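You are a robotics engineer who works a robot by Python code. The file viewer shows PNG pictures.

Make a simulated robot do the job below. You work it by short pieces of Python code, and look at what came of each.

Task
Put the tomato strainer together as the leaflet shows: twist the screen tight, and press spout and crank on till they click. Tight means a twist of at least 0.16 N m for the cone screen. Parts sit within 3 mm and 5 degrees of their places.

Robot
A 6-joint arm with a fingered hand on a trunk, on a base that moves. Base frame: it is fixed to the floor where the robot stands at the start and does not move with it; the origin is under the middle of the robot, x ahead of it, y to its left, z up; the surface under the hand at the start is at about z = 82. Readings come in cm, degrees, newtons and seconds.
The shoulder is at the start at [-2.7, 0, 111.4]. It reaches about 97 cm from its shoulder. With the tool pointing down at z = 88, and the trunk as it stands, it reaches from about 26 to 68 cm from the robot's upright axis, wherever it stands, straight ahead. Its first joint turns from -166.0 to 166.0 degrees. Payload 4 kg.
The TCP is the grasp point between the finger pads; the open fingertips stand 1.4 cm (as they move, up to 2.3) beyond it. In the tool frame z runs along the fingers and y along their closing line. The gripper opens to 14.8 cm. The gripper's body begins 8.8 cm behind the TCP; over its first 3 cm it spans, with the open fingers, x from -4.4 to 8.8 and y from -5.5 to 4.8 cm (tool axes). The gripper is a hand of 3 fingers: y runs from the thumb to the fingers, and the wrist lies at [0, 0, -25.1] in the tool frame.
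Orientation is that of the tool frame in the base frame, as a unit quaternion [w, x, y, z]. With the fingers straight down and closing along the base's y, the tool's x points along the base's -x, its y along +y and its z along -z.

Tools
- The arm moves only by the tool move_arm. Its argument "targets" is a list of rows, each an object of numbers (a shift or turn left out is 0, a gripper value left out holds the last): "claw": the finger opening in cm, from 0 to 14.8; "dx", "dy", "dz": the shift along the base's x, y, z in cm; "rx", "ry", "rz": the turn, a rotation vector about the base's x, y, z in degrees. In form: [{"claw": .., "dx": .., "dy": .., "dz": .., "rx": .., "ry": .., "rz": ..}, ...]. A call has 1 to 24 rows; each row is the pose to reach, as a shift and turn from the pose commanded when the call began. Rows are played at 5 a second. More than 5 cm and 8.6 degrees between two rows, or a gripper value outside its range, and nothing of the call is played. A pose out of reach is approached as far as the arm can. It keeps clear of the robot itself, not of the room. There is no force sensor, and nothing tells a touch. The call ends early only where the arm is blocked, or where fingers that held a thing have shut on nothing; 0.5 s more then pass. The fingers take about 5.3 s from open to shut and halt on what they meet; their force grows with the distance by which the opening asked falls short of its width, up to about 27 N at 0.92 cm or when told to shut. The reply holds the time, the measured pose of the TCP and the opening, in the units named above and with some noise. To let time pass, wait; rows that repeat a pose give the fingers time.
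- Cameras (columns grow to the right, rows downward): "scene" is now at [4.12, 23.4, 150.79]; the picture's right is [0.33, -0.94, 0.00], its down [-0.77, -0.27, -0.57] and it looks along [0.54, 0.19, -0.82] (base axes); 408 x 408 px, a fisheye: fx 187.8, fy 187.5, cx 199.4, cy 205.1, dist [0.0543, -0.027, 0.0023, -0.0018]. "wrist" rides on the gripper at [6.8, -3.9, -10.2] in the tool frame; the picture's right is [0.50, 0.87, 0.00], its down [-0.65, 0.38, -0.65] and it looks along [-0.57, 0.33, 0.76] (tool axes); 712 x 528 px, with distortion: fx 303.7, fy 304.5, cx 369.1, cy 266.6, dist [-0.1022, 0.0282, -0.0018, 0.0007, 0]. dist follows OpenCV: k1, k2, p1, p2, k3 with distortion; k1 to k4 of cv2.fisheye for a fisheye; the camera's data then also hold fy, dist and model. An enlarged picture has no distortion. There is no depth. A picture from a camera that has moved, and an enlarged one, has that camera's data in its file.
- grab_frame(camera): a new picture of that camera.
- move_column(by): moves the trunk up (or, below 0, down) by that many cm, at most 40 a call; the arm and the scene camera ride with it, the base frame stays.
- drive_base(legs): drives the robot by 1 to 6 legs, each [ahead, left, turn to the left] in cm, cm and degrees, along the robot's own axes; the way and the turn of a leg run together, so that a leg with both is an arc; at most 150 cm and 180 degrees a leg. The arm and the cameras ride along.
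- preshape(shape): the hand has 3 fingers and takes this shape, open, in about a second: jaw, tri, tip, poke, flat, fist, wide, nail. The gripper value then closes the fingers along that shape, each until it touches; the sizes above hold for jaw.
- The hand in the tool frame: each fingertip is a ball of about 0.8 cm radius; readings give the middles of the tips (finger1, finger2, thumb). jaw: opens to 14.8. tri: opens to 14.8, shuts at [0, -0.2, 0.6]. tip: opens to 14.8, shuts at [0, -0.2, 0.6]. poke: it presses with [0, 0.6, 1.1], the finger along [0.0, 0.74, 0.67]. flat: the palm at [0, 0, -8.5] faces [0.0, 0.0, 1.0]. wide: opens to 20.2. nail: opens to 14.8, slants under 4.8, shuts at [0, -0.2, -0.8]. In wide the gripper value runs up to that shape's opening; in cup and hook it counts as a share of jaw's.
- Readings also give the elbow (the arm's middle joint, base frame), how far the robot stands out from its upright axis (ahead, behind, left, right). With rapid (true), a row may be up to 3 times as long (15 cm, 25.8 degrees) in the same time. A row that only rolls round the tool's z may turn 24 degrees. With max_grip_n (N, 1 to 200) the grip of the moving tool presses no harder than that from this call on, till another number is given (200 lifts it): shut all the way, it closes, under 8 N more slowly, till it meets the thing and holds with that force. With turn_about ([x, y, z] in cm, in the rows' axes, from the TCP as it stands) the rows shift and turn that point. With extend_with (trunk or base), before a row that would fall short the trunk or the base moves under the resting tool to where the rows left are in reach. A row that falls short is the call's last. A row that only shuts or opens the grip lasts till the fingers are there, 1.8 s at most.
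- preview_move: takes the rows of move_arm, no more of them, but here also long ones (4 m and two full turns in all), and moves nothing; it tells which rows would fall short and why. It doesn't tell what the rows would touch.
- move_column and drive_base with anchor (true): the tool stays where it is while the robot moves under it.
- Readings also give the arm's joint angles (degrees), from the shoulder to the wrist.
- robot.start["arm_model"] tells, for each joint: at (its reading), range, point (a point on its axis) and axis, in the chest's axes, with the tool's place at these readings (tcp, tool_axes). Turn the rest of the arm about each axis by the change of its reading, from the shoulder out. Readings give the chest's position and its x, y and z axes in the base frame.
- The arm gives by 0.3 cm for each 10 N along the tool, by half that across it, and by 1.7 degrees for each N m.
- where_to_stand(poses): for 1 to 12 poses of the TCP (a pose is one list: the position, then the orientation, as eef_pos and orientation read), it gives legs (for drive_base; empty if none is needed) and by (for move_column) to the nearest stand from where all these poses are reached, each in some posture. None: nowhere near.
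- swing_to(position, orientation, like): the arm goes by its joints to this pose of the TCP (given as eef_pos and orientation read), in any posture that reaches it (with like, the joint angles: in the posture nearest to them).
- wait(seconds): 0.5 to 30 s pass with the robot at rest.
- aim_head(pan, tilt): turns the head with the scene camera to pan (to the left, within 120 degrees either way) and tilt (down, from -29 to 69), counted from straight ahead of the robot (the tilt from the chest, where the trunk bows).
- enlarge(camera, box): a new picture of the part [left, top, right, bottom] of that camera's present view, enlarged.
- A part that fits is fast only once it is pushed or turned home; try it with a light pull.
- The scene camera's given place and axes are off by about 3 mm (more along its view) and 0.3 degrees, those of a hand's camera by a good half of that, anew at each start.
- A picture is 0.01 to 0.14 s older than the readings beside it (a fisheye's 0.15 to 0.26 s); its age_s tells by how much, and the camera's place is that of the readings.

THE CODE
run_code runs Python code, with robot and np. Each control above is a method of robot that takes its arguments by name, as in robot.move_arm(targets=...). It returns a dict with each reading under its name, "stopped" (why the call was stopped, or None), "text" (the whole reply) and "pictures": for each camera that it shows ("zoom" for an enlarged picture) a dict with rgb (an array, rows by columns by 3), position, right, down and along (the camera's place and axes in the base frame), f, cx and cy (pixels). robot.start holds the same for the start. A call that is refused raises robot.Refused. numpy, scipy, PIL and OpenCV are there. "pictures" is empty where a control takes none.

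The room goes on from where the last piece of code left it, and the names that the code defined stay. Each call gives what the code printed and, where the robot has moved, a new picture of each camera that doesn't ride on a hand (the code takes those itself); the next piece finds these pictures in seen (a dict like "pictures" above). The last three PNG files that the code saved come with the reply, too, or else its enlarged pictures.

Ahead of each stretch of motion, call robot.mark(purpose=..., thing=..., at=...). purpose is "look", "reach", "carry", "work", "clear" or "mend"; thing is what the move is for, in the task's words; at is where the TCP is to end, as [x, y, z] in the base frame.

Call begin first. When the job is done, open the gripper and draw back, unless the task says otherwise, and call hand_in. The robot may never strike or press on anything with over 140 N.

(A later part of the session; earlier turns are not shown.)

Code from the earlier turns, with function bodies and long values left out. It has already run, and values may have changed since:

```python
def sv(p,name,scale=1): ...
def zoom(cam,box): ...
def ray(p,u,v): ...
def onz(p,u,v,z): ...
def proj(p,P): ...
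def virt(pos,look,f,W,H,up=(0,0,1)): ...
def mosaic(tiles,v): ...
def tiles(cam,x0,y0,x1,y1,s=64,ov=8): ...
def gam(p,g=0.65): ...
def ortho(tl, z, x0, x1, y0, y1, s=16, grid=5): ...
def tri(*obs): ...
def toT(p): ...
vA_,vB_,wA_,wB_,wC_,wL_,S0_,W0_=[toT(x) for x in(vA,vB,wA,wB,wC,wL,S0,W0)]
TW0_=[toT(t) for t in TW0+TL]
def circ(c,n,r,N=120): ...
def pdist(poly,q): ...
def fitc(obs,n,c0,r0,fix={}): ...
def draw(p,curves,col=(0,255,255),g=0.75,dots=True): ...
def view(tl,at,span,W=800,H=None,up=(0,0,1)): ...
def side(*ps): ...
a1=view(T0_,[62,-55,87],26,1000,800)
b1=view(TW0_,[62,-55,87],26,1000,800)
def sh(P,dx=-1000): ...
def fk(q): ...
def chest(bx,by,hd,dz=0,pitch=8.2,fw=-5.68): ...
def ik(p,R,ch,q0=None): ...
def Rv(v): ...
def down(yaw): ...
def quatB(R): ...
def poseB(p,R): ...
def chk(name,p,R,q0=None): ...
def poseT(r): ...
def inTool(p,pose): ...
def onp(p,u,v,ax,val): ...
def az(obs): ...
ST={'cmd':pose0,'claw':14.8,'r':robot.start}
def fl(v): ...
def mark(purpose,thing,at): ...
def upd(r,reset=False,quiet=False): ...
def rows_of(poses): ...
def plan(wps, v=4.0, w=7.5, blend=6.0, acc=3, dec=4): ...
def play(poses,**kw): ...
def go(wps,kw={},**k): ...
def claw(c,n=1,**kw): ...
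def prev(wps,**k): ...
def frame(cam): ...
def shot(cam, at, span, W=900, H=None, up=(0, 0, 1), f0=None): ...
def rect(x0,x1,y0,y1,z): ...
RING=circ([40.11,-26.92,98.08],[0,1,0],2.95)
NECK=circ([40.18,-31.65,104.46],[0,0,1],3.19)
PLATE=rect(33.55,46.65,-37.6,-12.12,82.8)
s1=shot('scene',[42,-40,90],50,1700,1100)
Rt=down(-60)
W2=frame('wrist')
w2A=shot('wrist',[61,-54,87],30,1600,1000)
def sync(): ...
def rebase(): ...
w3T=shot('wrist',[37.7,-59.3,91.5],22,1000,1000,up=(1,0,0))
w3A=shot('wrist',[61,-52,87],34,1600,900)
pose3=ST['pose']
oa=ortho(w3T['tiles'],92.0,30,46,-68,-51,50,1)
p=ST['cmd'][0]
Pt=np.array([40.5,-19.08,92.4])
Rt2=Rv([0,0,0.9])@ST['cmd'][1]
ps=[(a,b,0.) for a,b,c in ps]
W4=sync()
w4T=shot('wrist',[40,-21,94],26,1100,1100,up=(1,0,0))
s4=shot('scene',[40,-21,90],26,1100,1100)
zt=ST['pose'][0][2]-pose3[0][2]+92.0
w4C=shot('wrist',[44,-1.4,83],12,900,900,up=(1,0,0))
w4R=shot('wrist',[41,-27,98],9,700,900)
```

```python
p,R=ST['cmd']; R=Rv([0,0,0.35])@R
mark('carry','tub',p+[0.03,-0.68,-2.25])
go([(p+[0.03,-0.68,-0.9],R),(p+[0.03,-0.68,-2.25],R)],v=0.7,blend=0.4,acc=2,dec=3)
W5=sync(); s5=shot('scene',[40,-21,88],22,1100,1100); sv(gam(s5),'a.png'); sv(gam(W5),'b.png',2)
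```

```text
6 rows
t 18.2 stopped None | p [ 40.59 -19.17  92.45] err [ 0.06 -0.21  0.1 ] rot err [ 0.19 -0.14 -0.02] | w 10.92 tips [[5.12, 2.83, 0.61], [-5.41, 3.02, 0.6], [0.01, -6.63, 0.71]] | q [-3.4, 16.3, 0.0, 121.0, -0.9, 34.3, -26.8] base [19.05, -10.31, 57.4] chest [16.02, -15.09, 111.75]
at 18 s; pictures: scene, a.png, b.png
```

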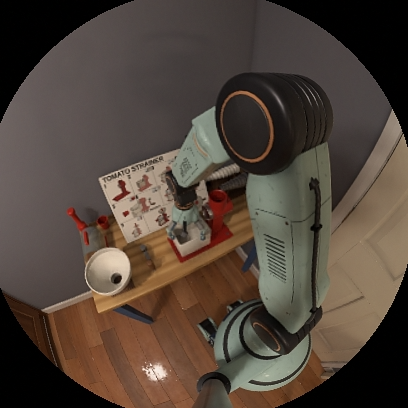

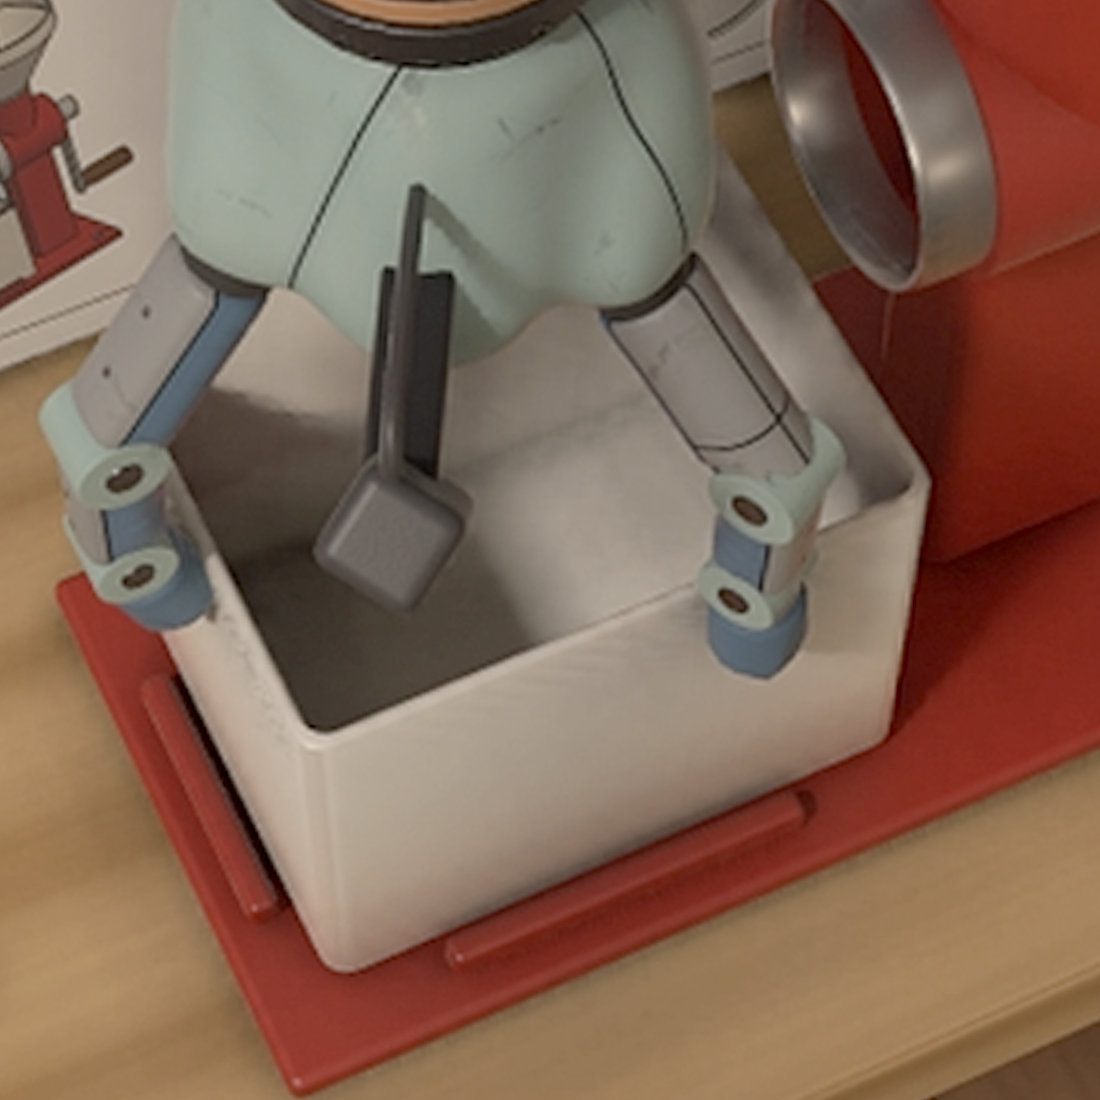

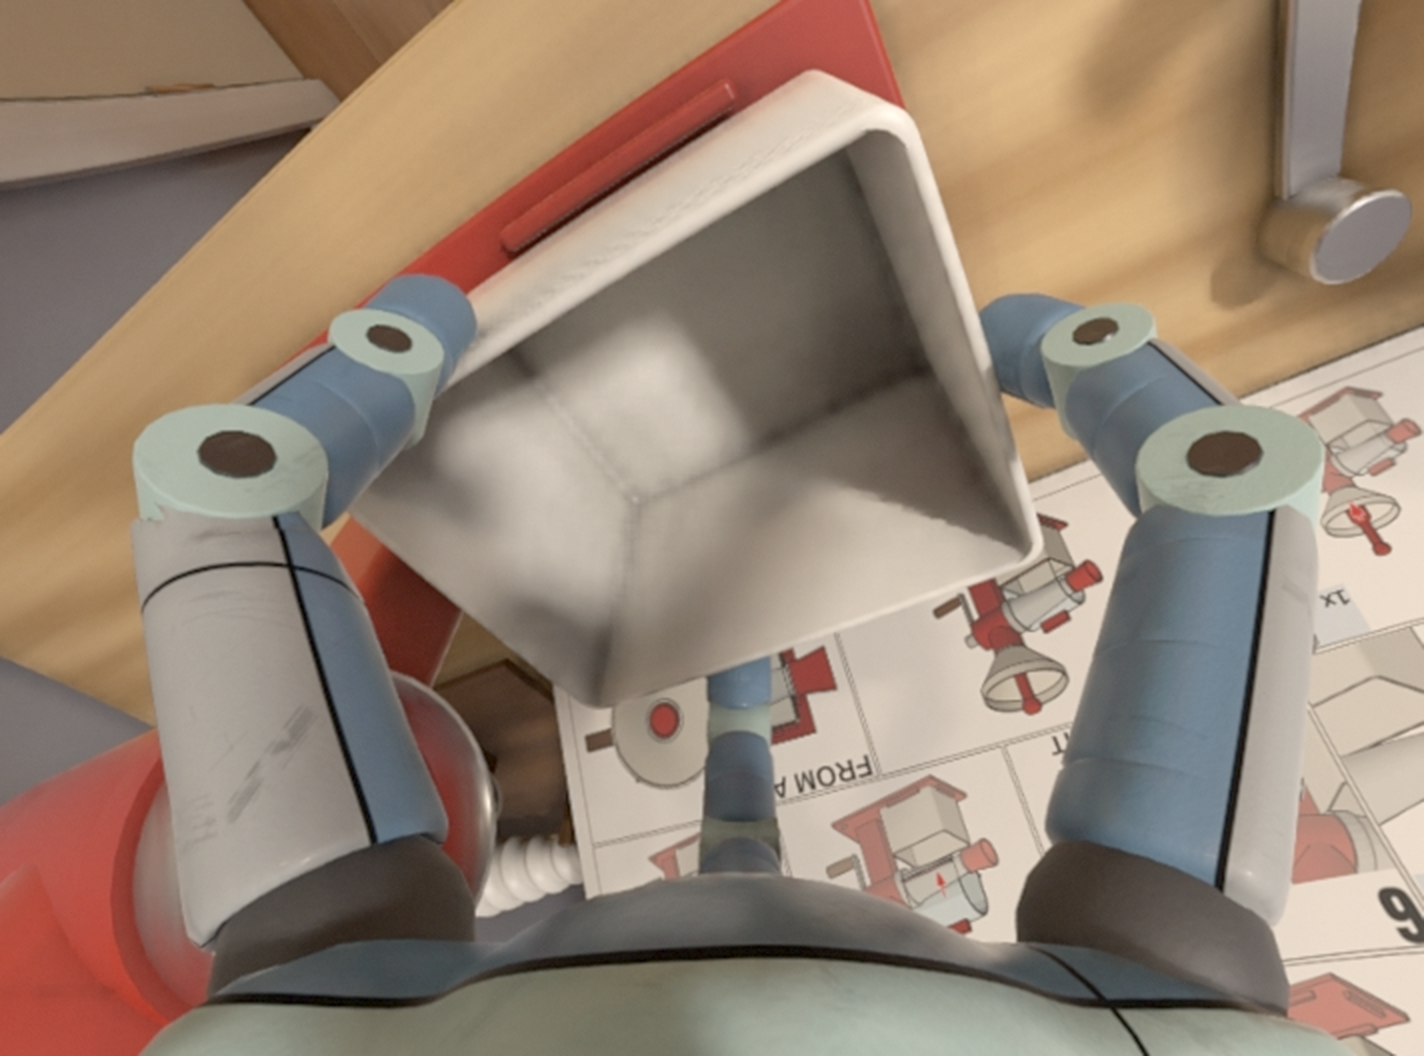

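```python
w5T=shot('wrist',[40,-21,92],26,1100,1100,up=(1,0,0))
sv(side(ortho(w5T['tiles'],92.8,32,48,-29,-11,45,1),ortho(s5['tiles'],82.9,32,48,-29,-11,45,1)),'a.png')
print(ST['pose'][0])
for k,v in {'post a1':[(a1,226,600),(b1,160,568),(s1,521,182)],'post a2':[(a1,563,313),(b1,588,317),(w2A,1049,449)],'post s1':[(a1,640,682),(b1,543,722),(s1,781,288)],'post s2':[(b1,938,492),(w2A,1173,848),(w3A,1251,712),(s1,1067,143)],'shaft end':[(a1,600,145),(b1,678,155),(w2A,1386,373),(w3A,1406,372)],'table corner':[(w2A,1419,405),(w3A,1415,440),(a1,443,155)],'board corner':[(wB_,876,345),(s1,1178,173),(W2,755/2,548/2)]}.items(): print(k,*tri(*v))
ae=fitc([(b1,sh([(1550,125),(1570,123),(1600,137),(1635,170),(1660,212),(1667,245),(1660,278)])),(a1,[(490,125),(515,122),(550,135),(585,163),(610,198),(620,235),(612,265)]),(w2A,[(1222,238),(1233,262),(1238,320),(1237,400),(1230,465)]),(w3A,[(1256,253),(1270,275),(1276,330),(1276,370)])],[0,1,0],[65,-62,87.7],2.6); print('auger end',ae)
print('tip',onp(w3A,340,344,0,65.3), onp(w3A,345,302,0,65.3), onp(w3A,345,386,0,65.3))
print('corner',az([(a1,441,90),(b1,577,70),(w2A,1515,220),(w3A,1482,340)]))
sv(gam(view(TW0_,[65,-46,87],12,1000,800),0.5),'b.png')
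```

```text
[ 40.58 -19.16  92.54]
post a1 [ 63.63 -44.99  87.01] [0.01, 0.12, 0.13]
post a2 [ 62.32 -58.69  87.34] [0.09, 0.03, 0.06]
post s1 [ 53.71 -48.08  86.78] [0.01, 0.11, 0.1]
post s2 [ 51.42 -59.74  87.51] [0.02, 0.08, 0.09, 0.05]
shaft end [ 65.32 -65.68  87.38] [0.11, 0.03, 0.11, 0.02]
table corner [ 72.63 -68.77  82.23] [0.16, 0.06, 0.11]
board corner [ 50.8  -65.63  82.65] [0.03, 0.06, 0.08]
auger end (array([ 65.43, -62.23,  87.23,   2.75]), 2.183749641888303)
tip [ 65.3  -40.6   87.31] [ 65.3  -40.87  88.4 ] [ 65.3  -40.58  86.21]
corner [ 73.75 -70.51]
at 18 s; pictures: a.png, b.png
```

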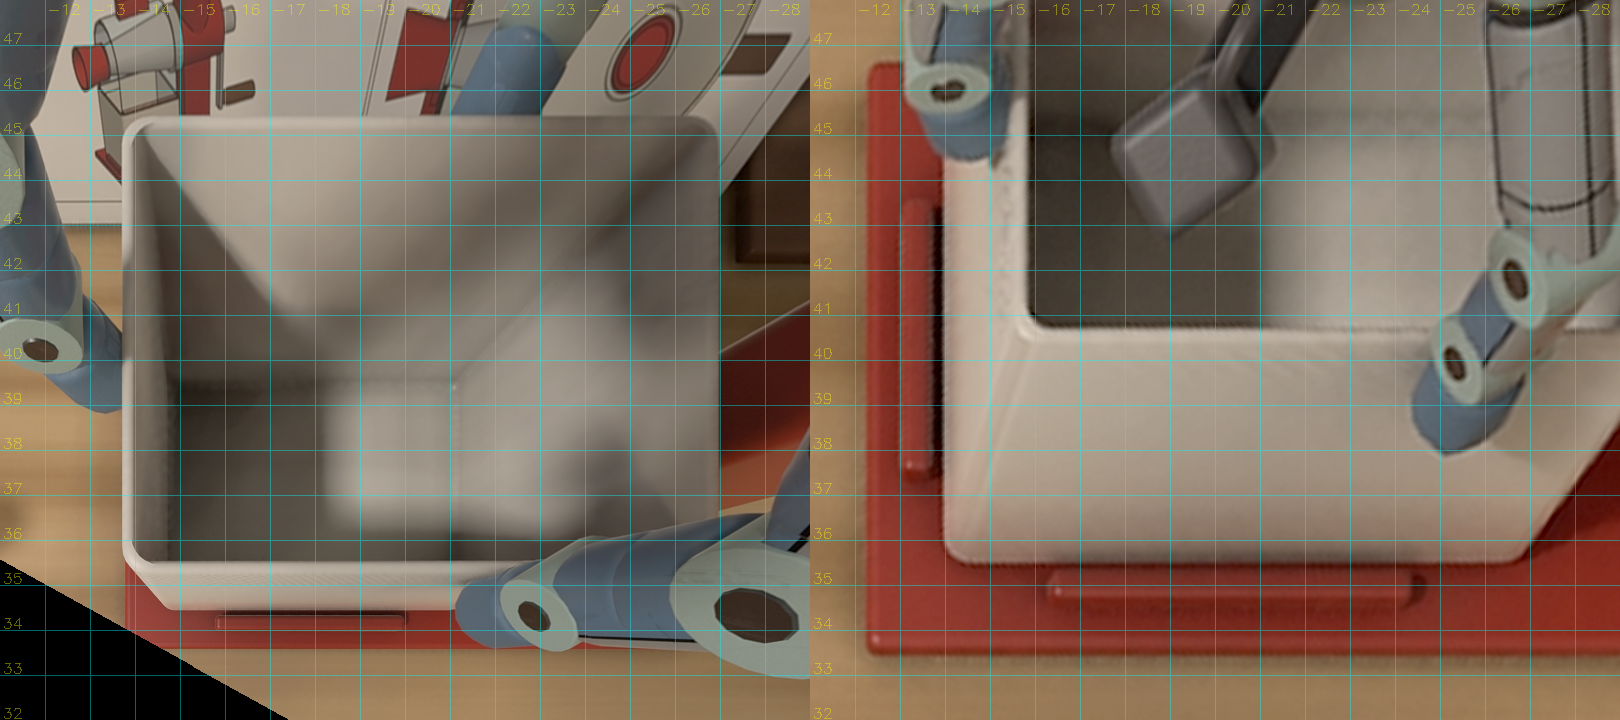

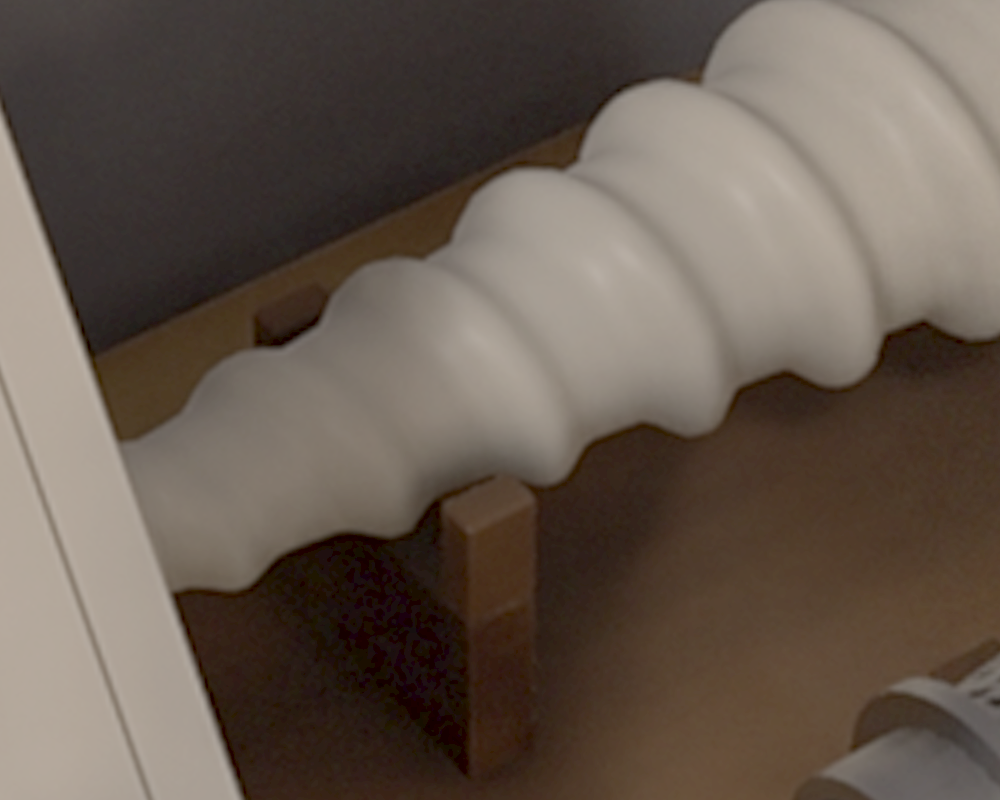

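```python
p,R=ST['cmd']
play([(p+[-0.06,0.1,-0.03],R,None),(p+[-0.12,0.18,-0.1],R,None),(p+[-0.12,0.18,-0.17],R,None)])
p,R=ST['cmd']
mark('clear','tub',p+[0,0,5])
claw(13.6)
Ra=Rv([0,-15,0])@down(-90)
AX=np.array([65.4,-48.4,87.25])
Pa=AX+Ra@[0,1.3,-0.45]   # tips (z 0.65) a little past the axis
print(Pa)
wps=[(p+[0,0.8,4],None,13.6),(p+[0.5,0.8,19],Rv([0,-2,0])@down(-64),12),([54,-49.5,109],Ra,9.2),(Pa-Ra[:,2]*14+[0,-0.8,0],Ra,9.2),(Pa-Ra[:,2]*6+[0,-0.3,0],Ra,9.2)]
prev(wps,v=4.2)
mark('reach','auger',Pa)
go(wps,v=4.2,acc=4)
W6=sync(); sv(gam(W6),'a.png',2)
s6=shot('scene',[40,-22,90],26,1100,1100)
sv(side(ortho(s6['tiles'],92.8,32,48,-29,-11,45,1),ortho(s6['tiles'],82.9,32,48,-29,-11,45,1)),'b.png')
s6A=shot('scene',[62,-48,93],30,1100,1100); sv(gam(s6A),'c.png')
```

```text
t 18.9 stopped None | p [ 40.57 -18.91  92.31] err [ 0.16 -0.13  0.13] rot err [ 0.09 -0.2   0.09] | w 10.88 tips [[5.12, 2.83, 0.61], [-5.41, 3.02, 0.6], [0.01, -6.63, 0.71]] | q [-3.7, 16.3, 0.0, 121.2, -1.1, 34.1, -26.3] base [19.05, -10.31, 57.4] chest [16.02, -15.11, 111.76]
t 20.1 stopped None | p [ 40.56 -18.9   92.27] err [ 0.15 -0.12  0.09] rot err [ 0.03 -0.11 -0.02] | w 13.67 tips [[6.57, 3.81, 0.63], [-6.59, 3.84, 0.63], [0.0, -7.51, 0.59]] | q [-3.7, 16.4, 0.0, 121.3, -1.1, 33.9, -26.3] base [19.05, -10.31, 57.4] chest [16.02, -15.1, 111.75]
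[ 66.54 -48.4   88.02]
19 rows
every row is in reach
fingertips at the last pose, as now bent (base frame): [[72.7, 35.2, 94.3], [83.8, 28.0, 94.4], [72.3, 22.3, 91.4]]
20 rows
t 24.5 stopped None | p [ 65.14 -48.79  93.94] err [ 0.16 -0.09  0.12] rot err [-0.4  -0.08  0.2 ] | w 9.15 tips [[4.71, 2.67, 0.63], [-4.61, 2.68, 0.61], [0.01, -5.32, 0.63]] | q [25.1, 47.4, 0.0, 61.2, 12.3, 50.6, -31.2] base [19.05, -10.31, 57.4] chest [16.02, -15.09, 111.76]
at 24 s; pictures: scene, a.png, b.png, c.png
```

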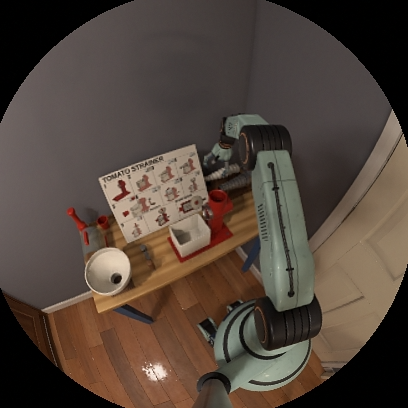

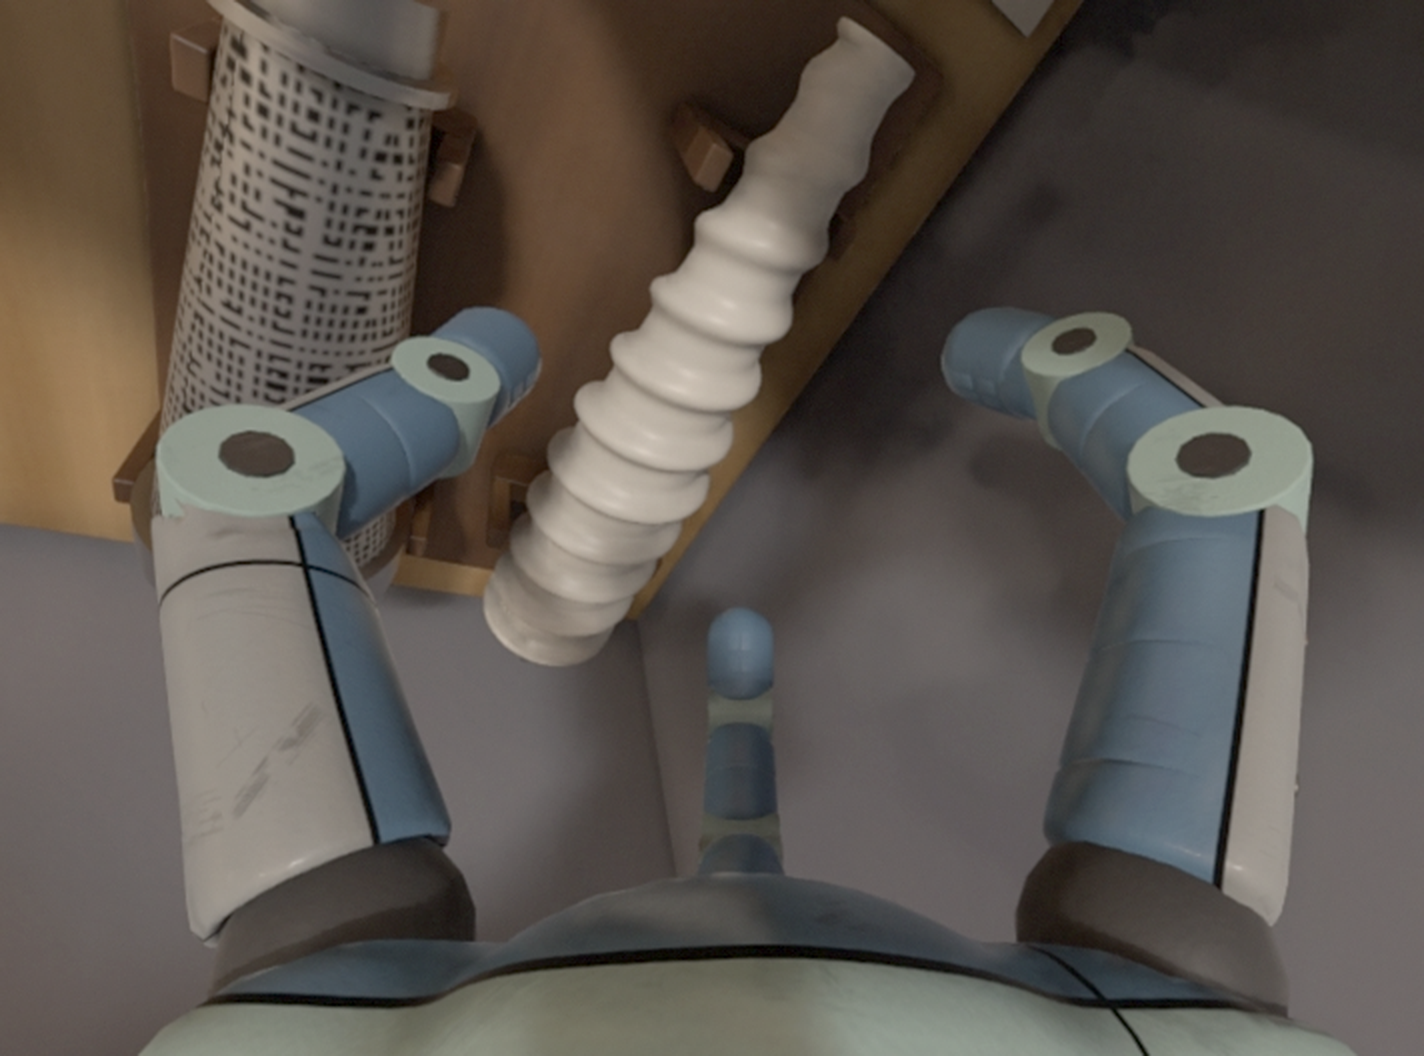

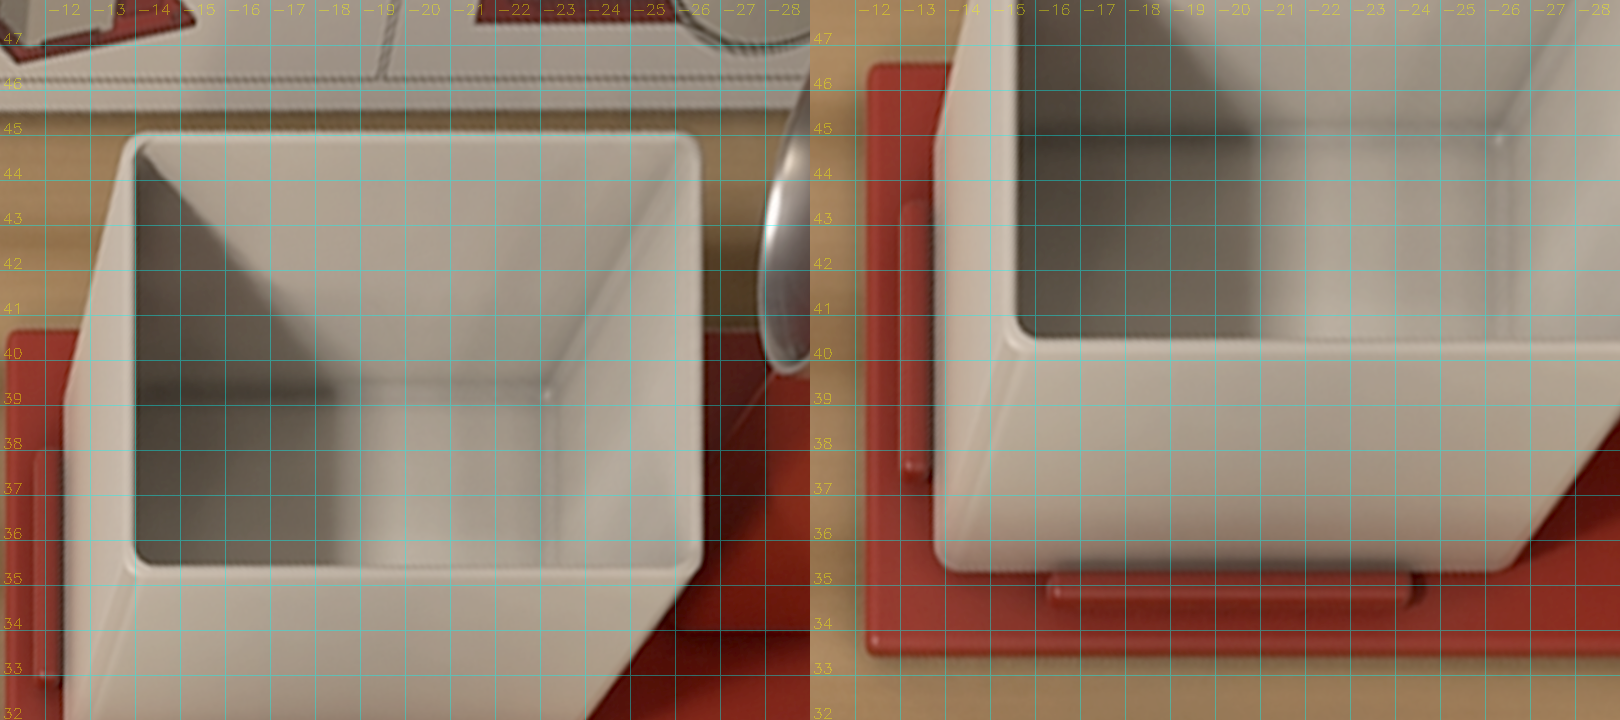

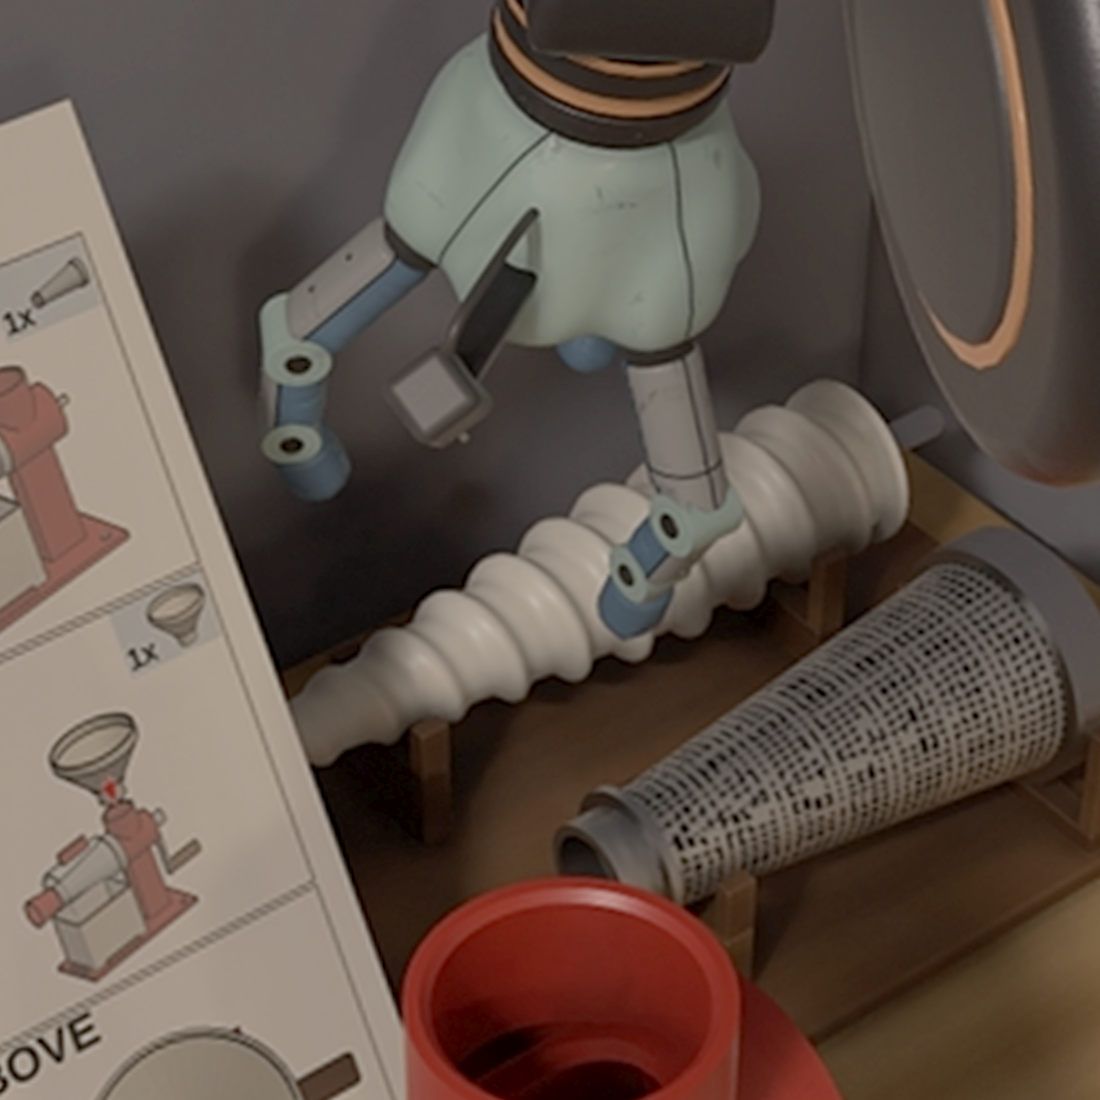

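```python
ST['cmd']=(ST['cmd'][0]+[0.12,-0.1,0.1],ST['cmd'][1])
w6=shot('wrist',[62,-48,87],34,1300,1300,up=(1,0,0)); pose6=ST['pose']; print(pose6[0])
def aug(c,d):
    c=np.array(c,float); d=np.array(d,float); d/=np.linalg.norm(d)
    return [circ(c+d*s,d,r) for s,r in[(0,2.72),(8,2.72),(12.5,2.18),(17,1.65),(21.6,1.1),(-3.6,.55)]]
def scr(c,d):
    c=np.array(c,float); d=np.array(d,float); d/=np.linalg.norm(d)
    return [circ(c+d*s,d,r) for s,r in[(0,3.65),(1.7,3.65),(1.7,3.1),(14.3,1.7),(14.3,2.05),(14.6,2.05),(16.0,1.66)]]
sv(draw(w6,aug([65.4,-62.2,87.25],[0,1,0])+scr([55.65,-60.5,87.25],[0,1,0])),'a.png')
sv(ortho(w6['tiles'],87.25,50,72,-66,-37,50,1),'b.png')
```

```text
[ 65.2  -48.78  93.93]
at 24 s; pictures: a.png, b.png
```

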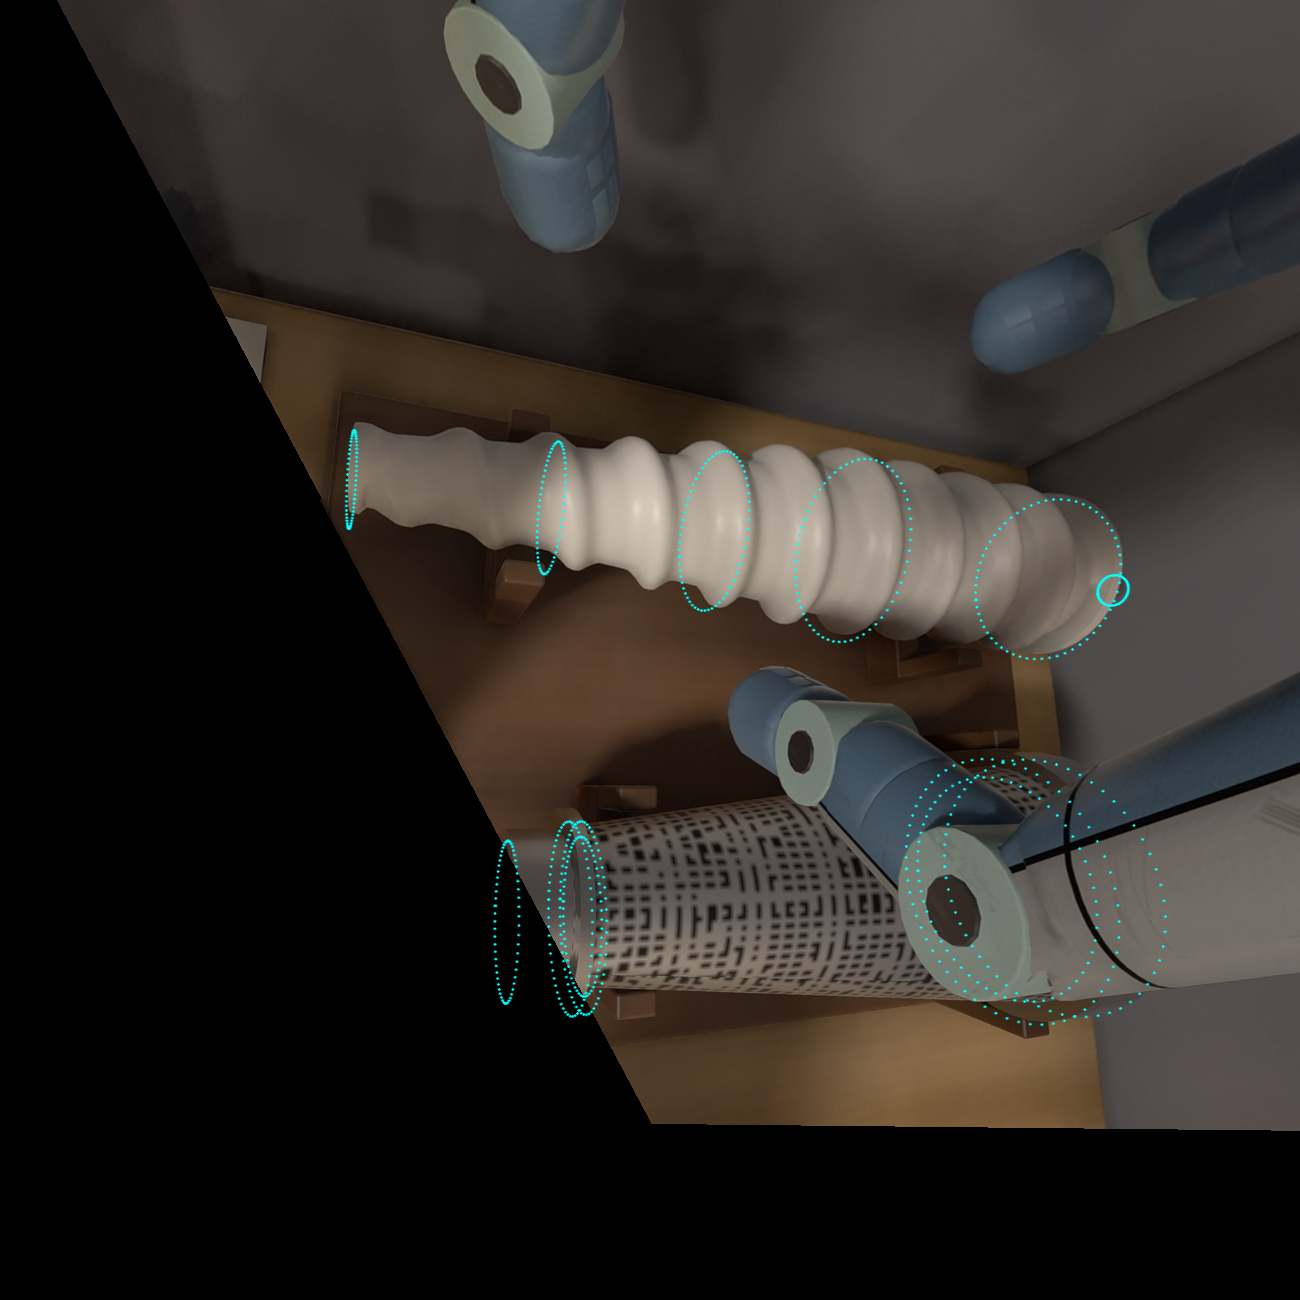

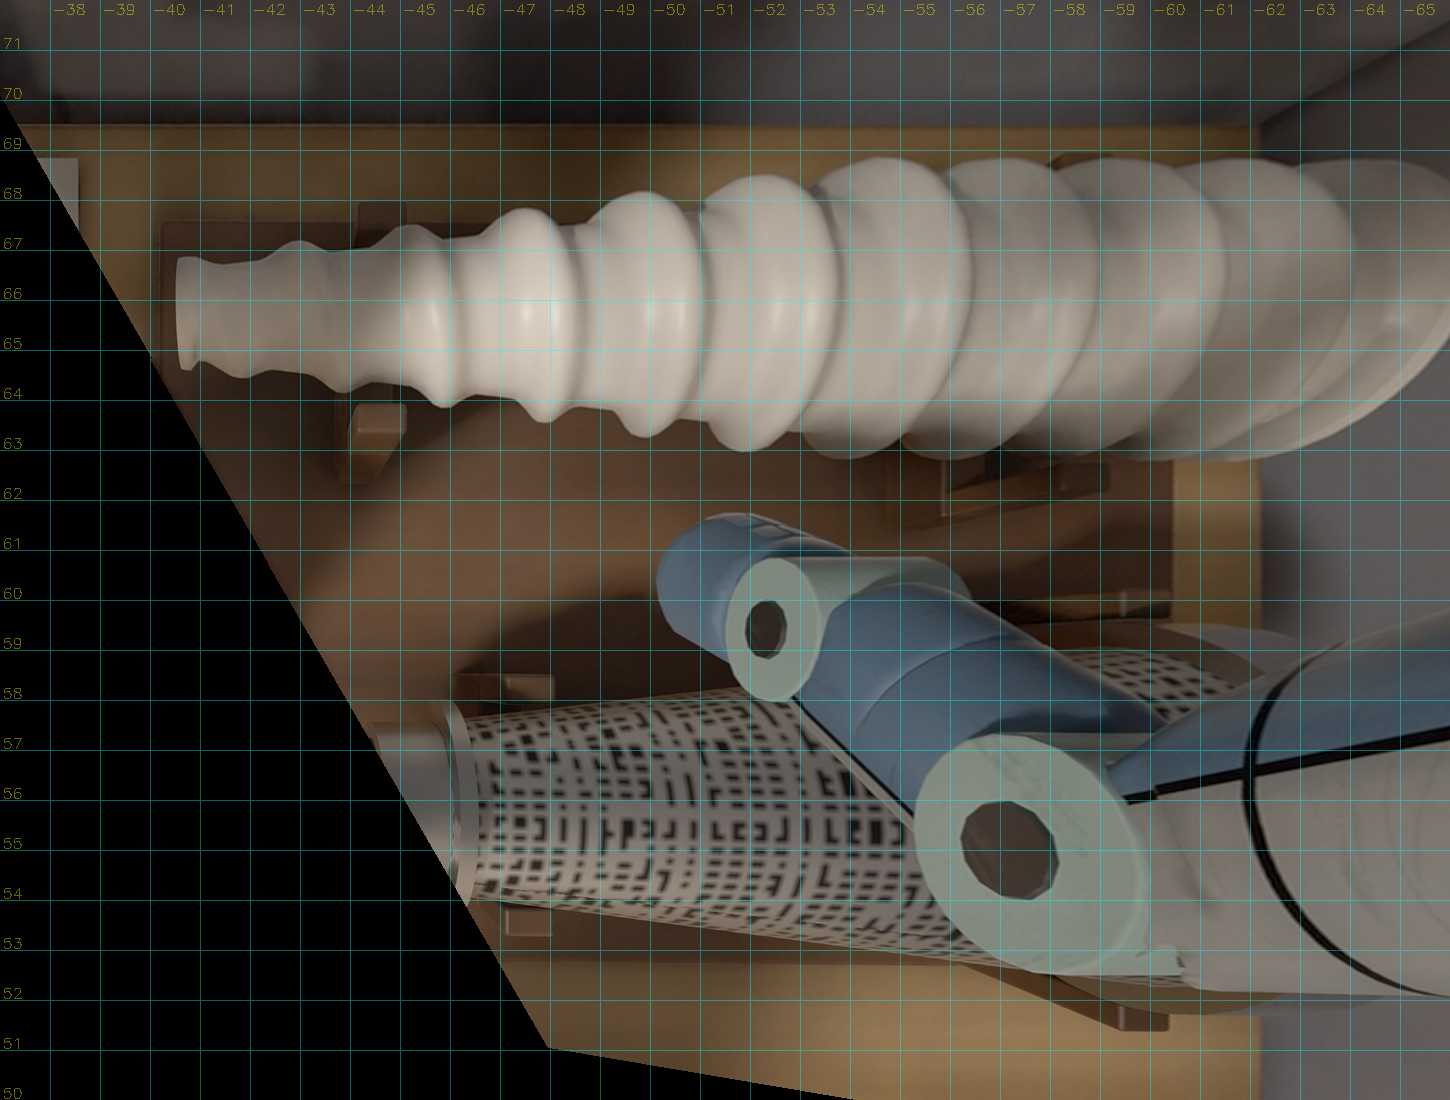

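```python
AX=np.array([65.58,-48.35,87.25]); Pa=AX+Ra@[0,1.25,-0.4]
mark('reach','auger',Pa)
go([(Pa-Ra[:,2]*3,Ra),(Pa,Ra)],v=1.8)
claw(0,2,max_grip_n=20)
W7=sync(); sv(draw(W7,aug([65.6,-62.2,87.25],[0,1,0])),'a.png',2)
s7A=shot('scene',[62,-48,91],30,1100,1100); sv(gam(s7A),'c.png')
```

```text
6 rows
t 26.1 stopped None | p [ 66.61 -48.23  87.94] err [-0.07  0.12 -0.02] rot err [-0.4  -0.08  0.2 ] | w 9.15 tips [[4.71, 2.67, 0.63], [-4.61, 2.68, 0.61], [0.01, -5.32, 0.63]] | q [23.9, 54.3, 0.0, 57.4, 12.3, 47.3, -30.6] base [19.05, -10.31, 57.4] chest [16.02, -15.1, 111.76]
t 32.5 stopped None | p [ 66.72 -48.49  88.  ] err [ 0.04 -0.14  0.04] rot err [-0.3  -0.3  -0.04] | w 3.92 tips [[1.0, 0.68, 0.19], [-0.17, 0.78, 0.51], [0.12, -4.09, 0.66]] | q [24.0, 54.1, 0.0, 57.8, 12.4, 47.0, -30.7] base [19.05, -10.31, 57.4] chest [16.03, -15.08, 111.76]
at 33 s; pictures: scene, a.png, c.png
```

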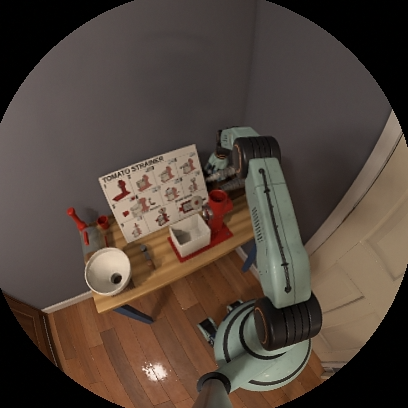

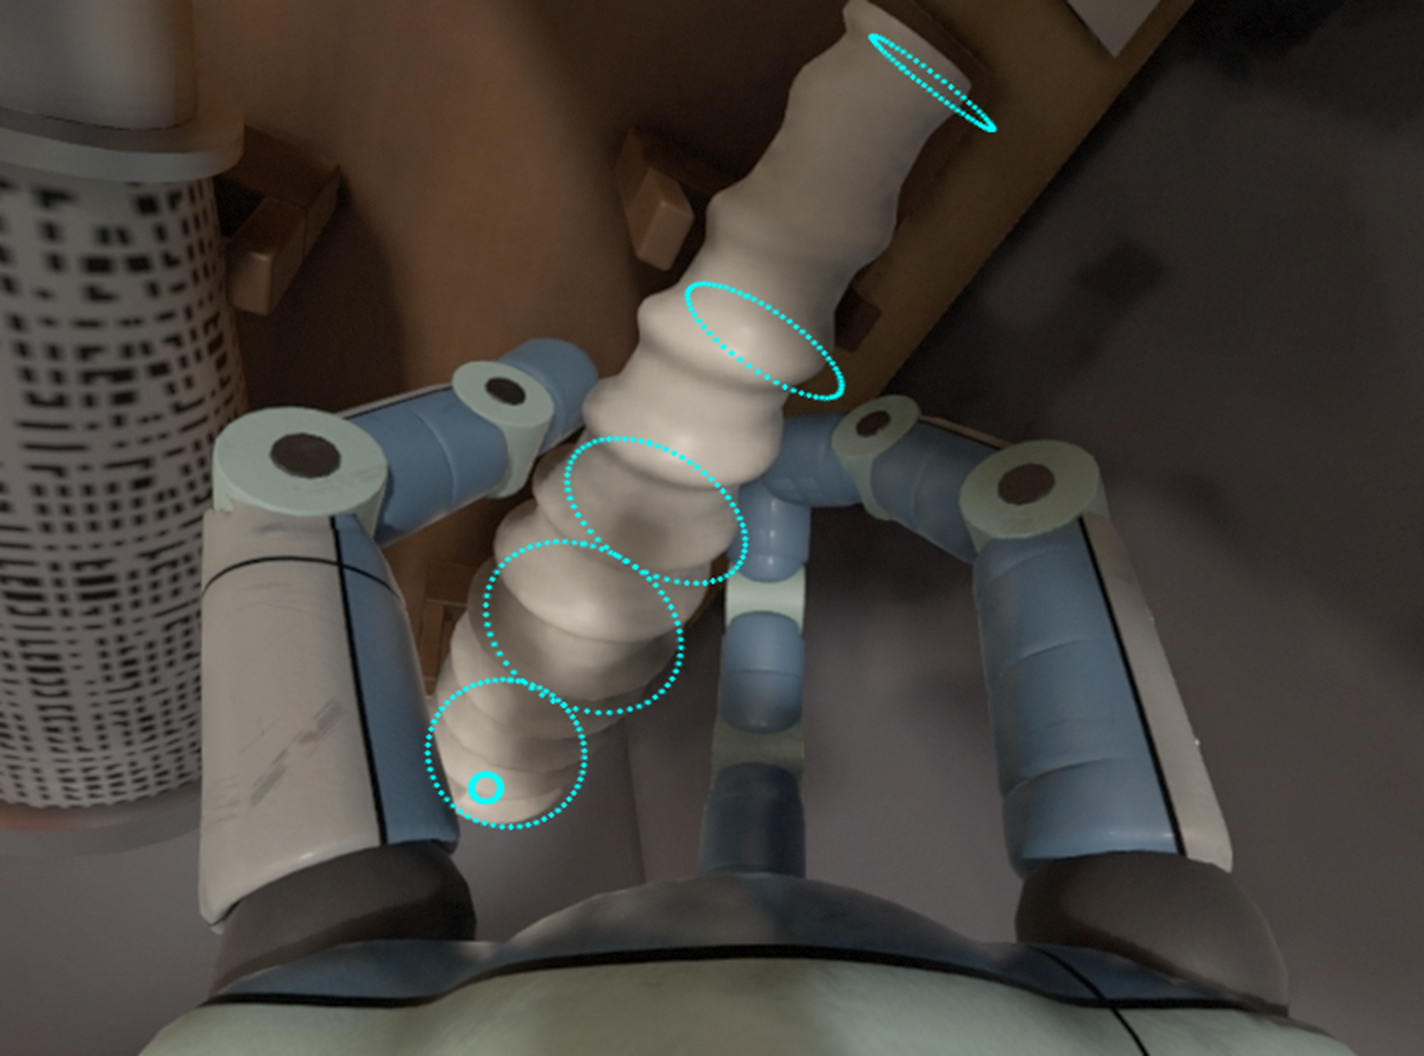

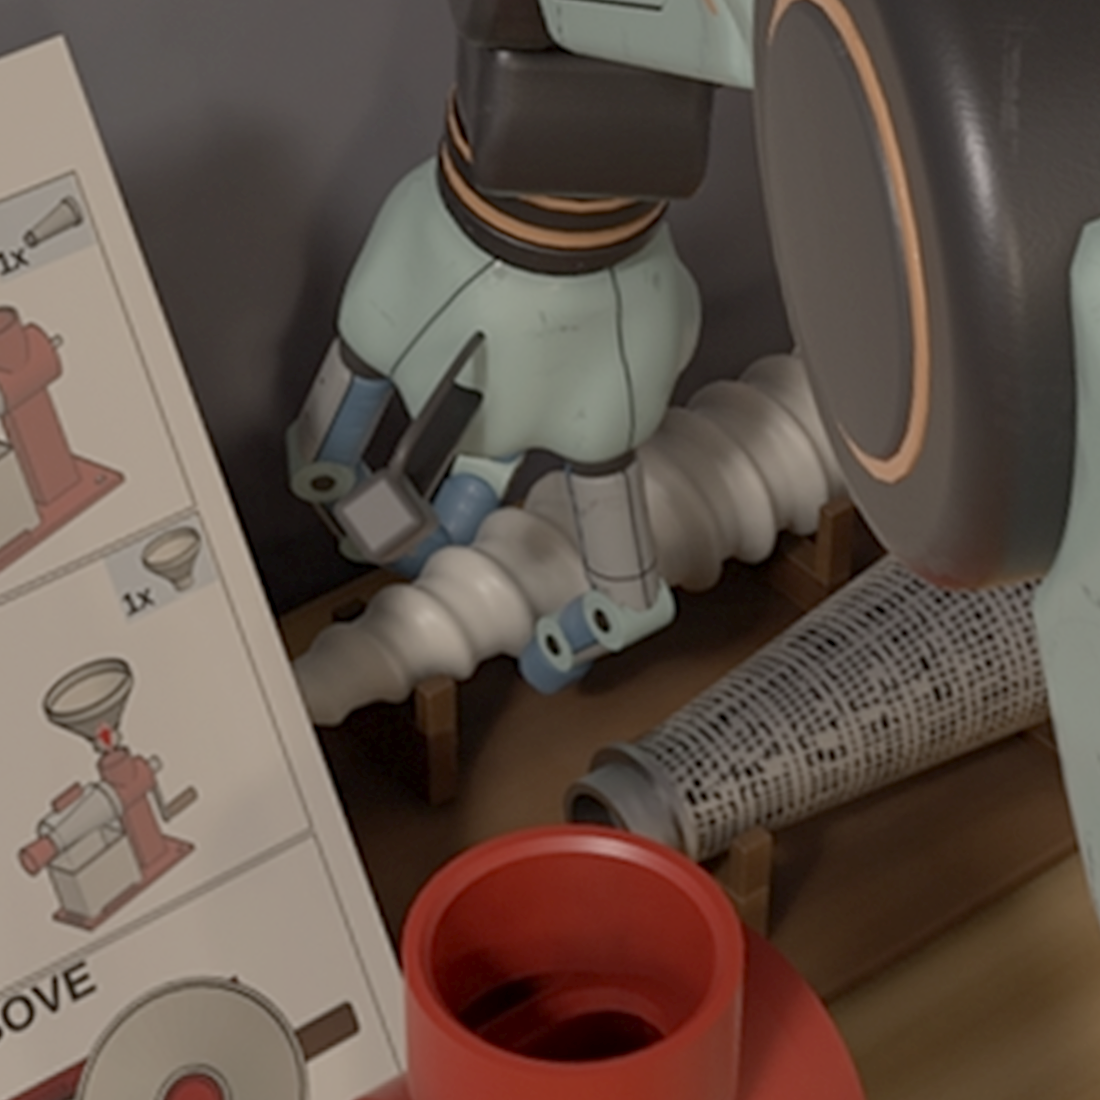

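```python
w7=shot('wrist',[65,-47,87],24,1300,1000,up=(1,0,0)); pose7=ST['pose']; print(pose7[0])
tips=[pose7[0]+pose7[1]@np.array(t) for t in ST['r']['fingertips']]; print(np.array(tips))
sv(draw(w7,[t[None] for t in tips],g=0.6),'a.png')
sv(ortho(w7['tiles'],87.25,58,72,-60,-37,60,1),'b.png')
sv(side(draw(view(s6A['tiles'],[65,-51,87],26,900,700),aug([65.6,-62.2,87.25],[0,1,0])),draw(view(s7A['tiles'],[65,-51,87],26,900,700),aug([65.6,-62.2,87.25],[0,1,0]))),'c.png')
```

```text
[ 66.75 -48.34  87.94]
[[ 67.46 -47.34  87.93]
 [ 67.64 -48.51  87.66]
 [ 62.98 -48.23  86.23]]
at 33 s; pictures: a.png, b.png, c.png
```

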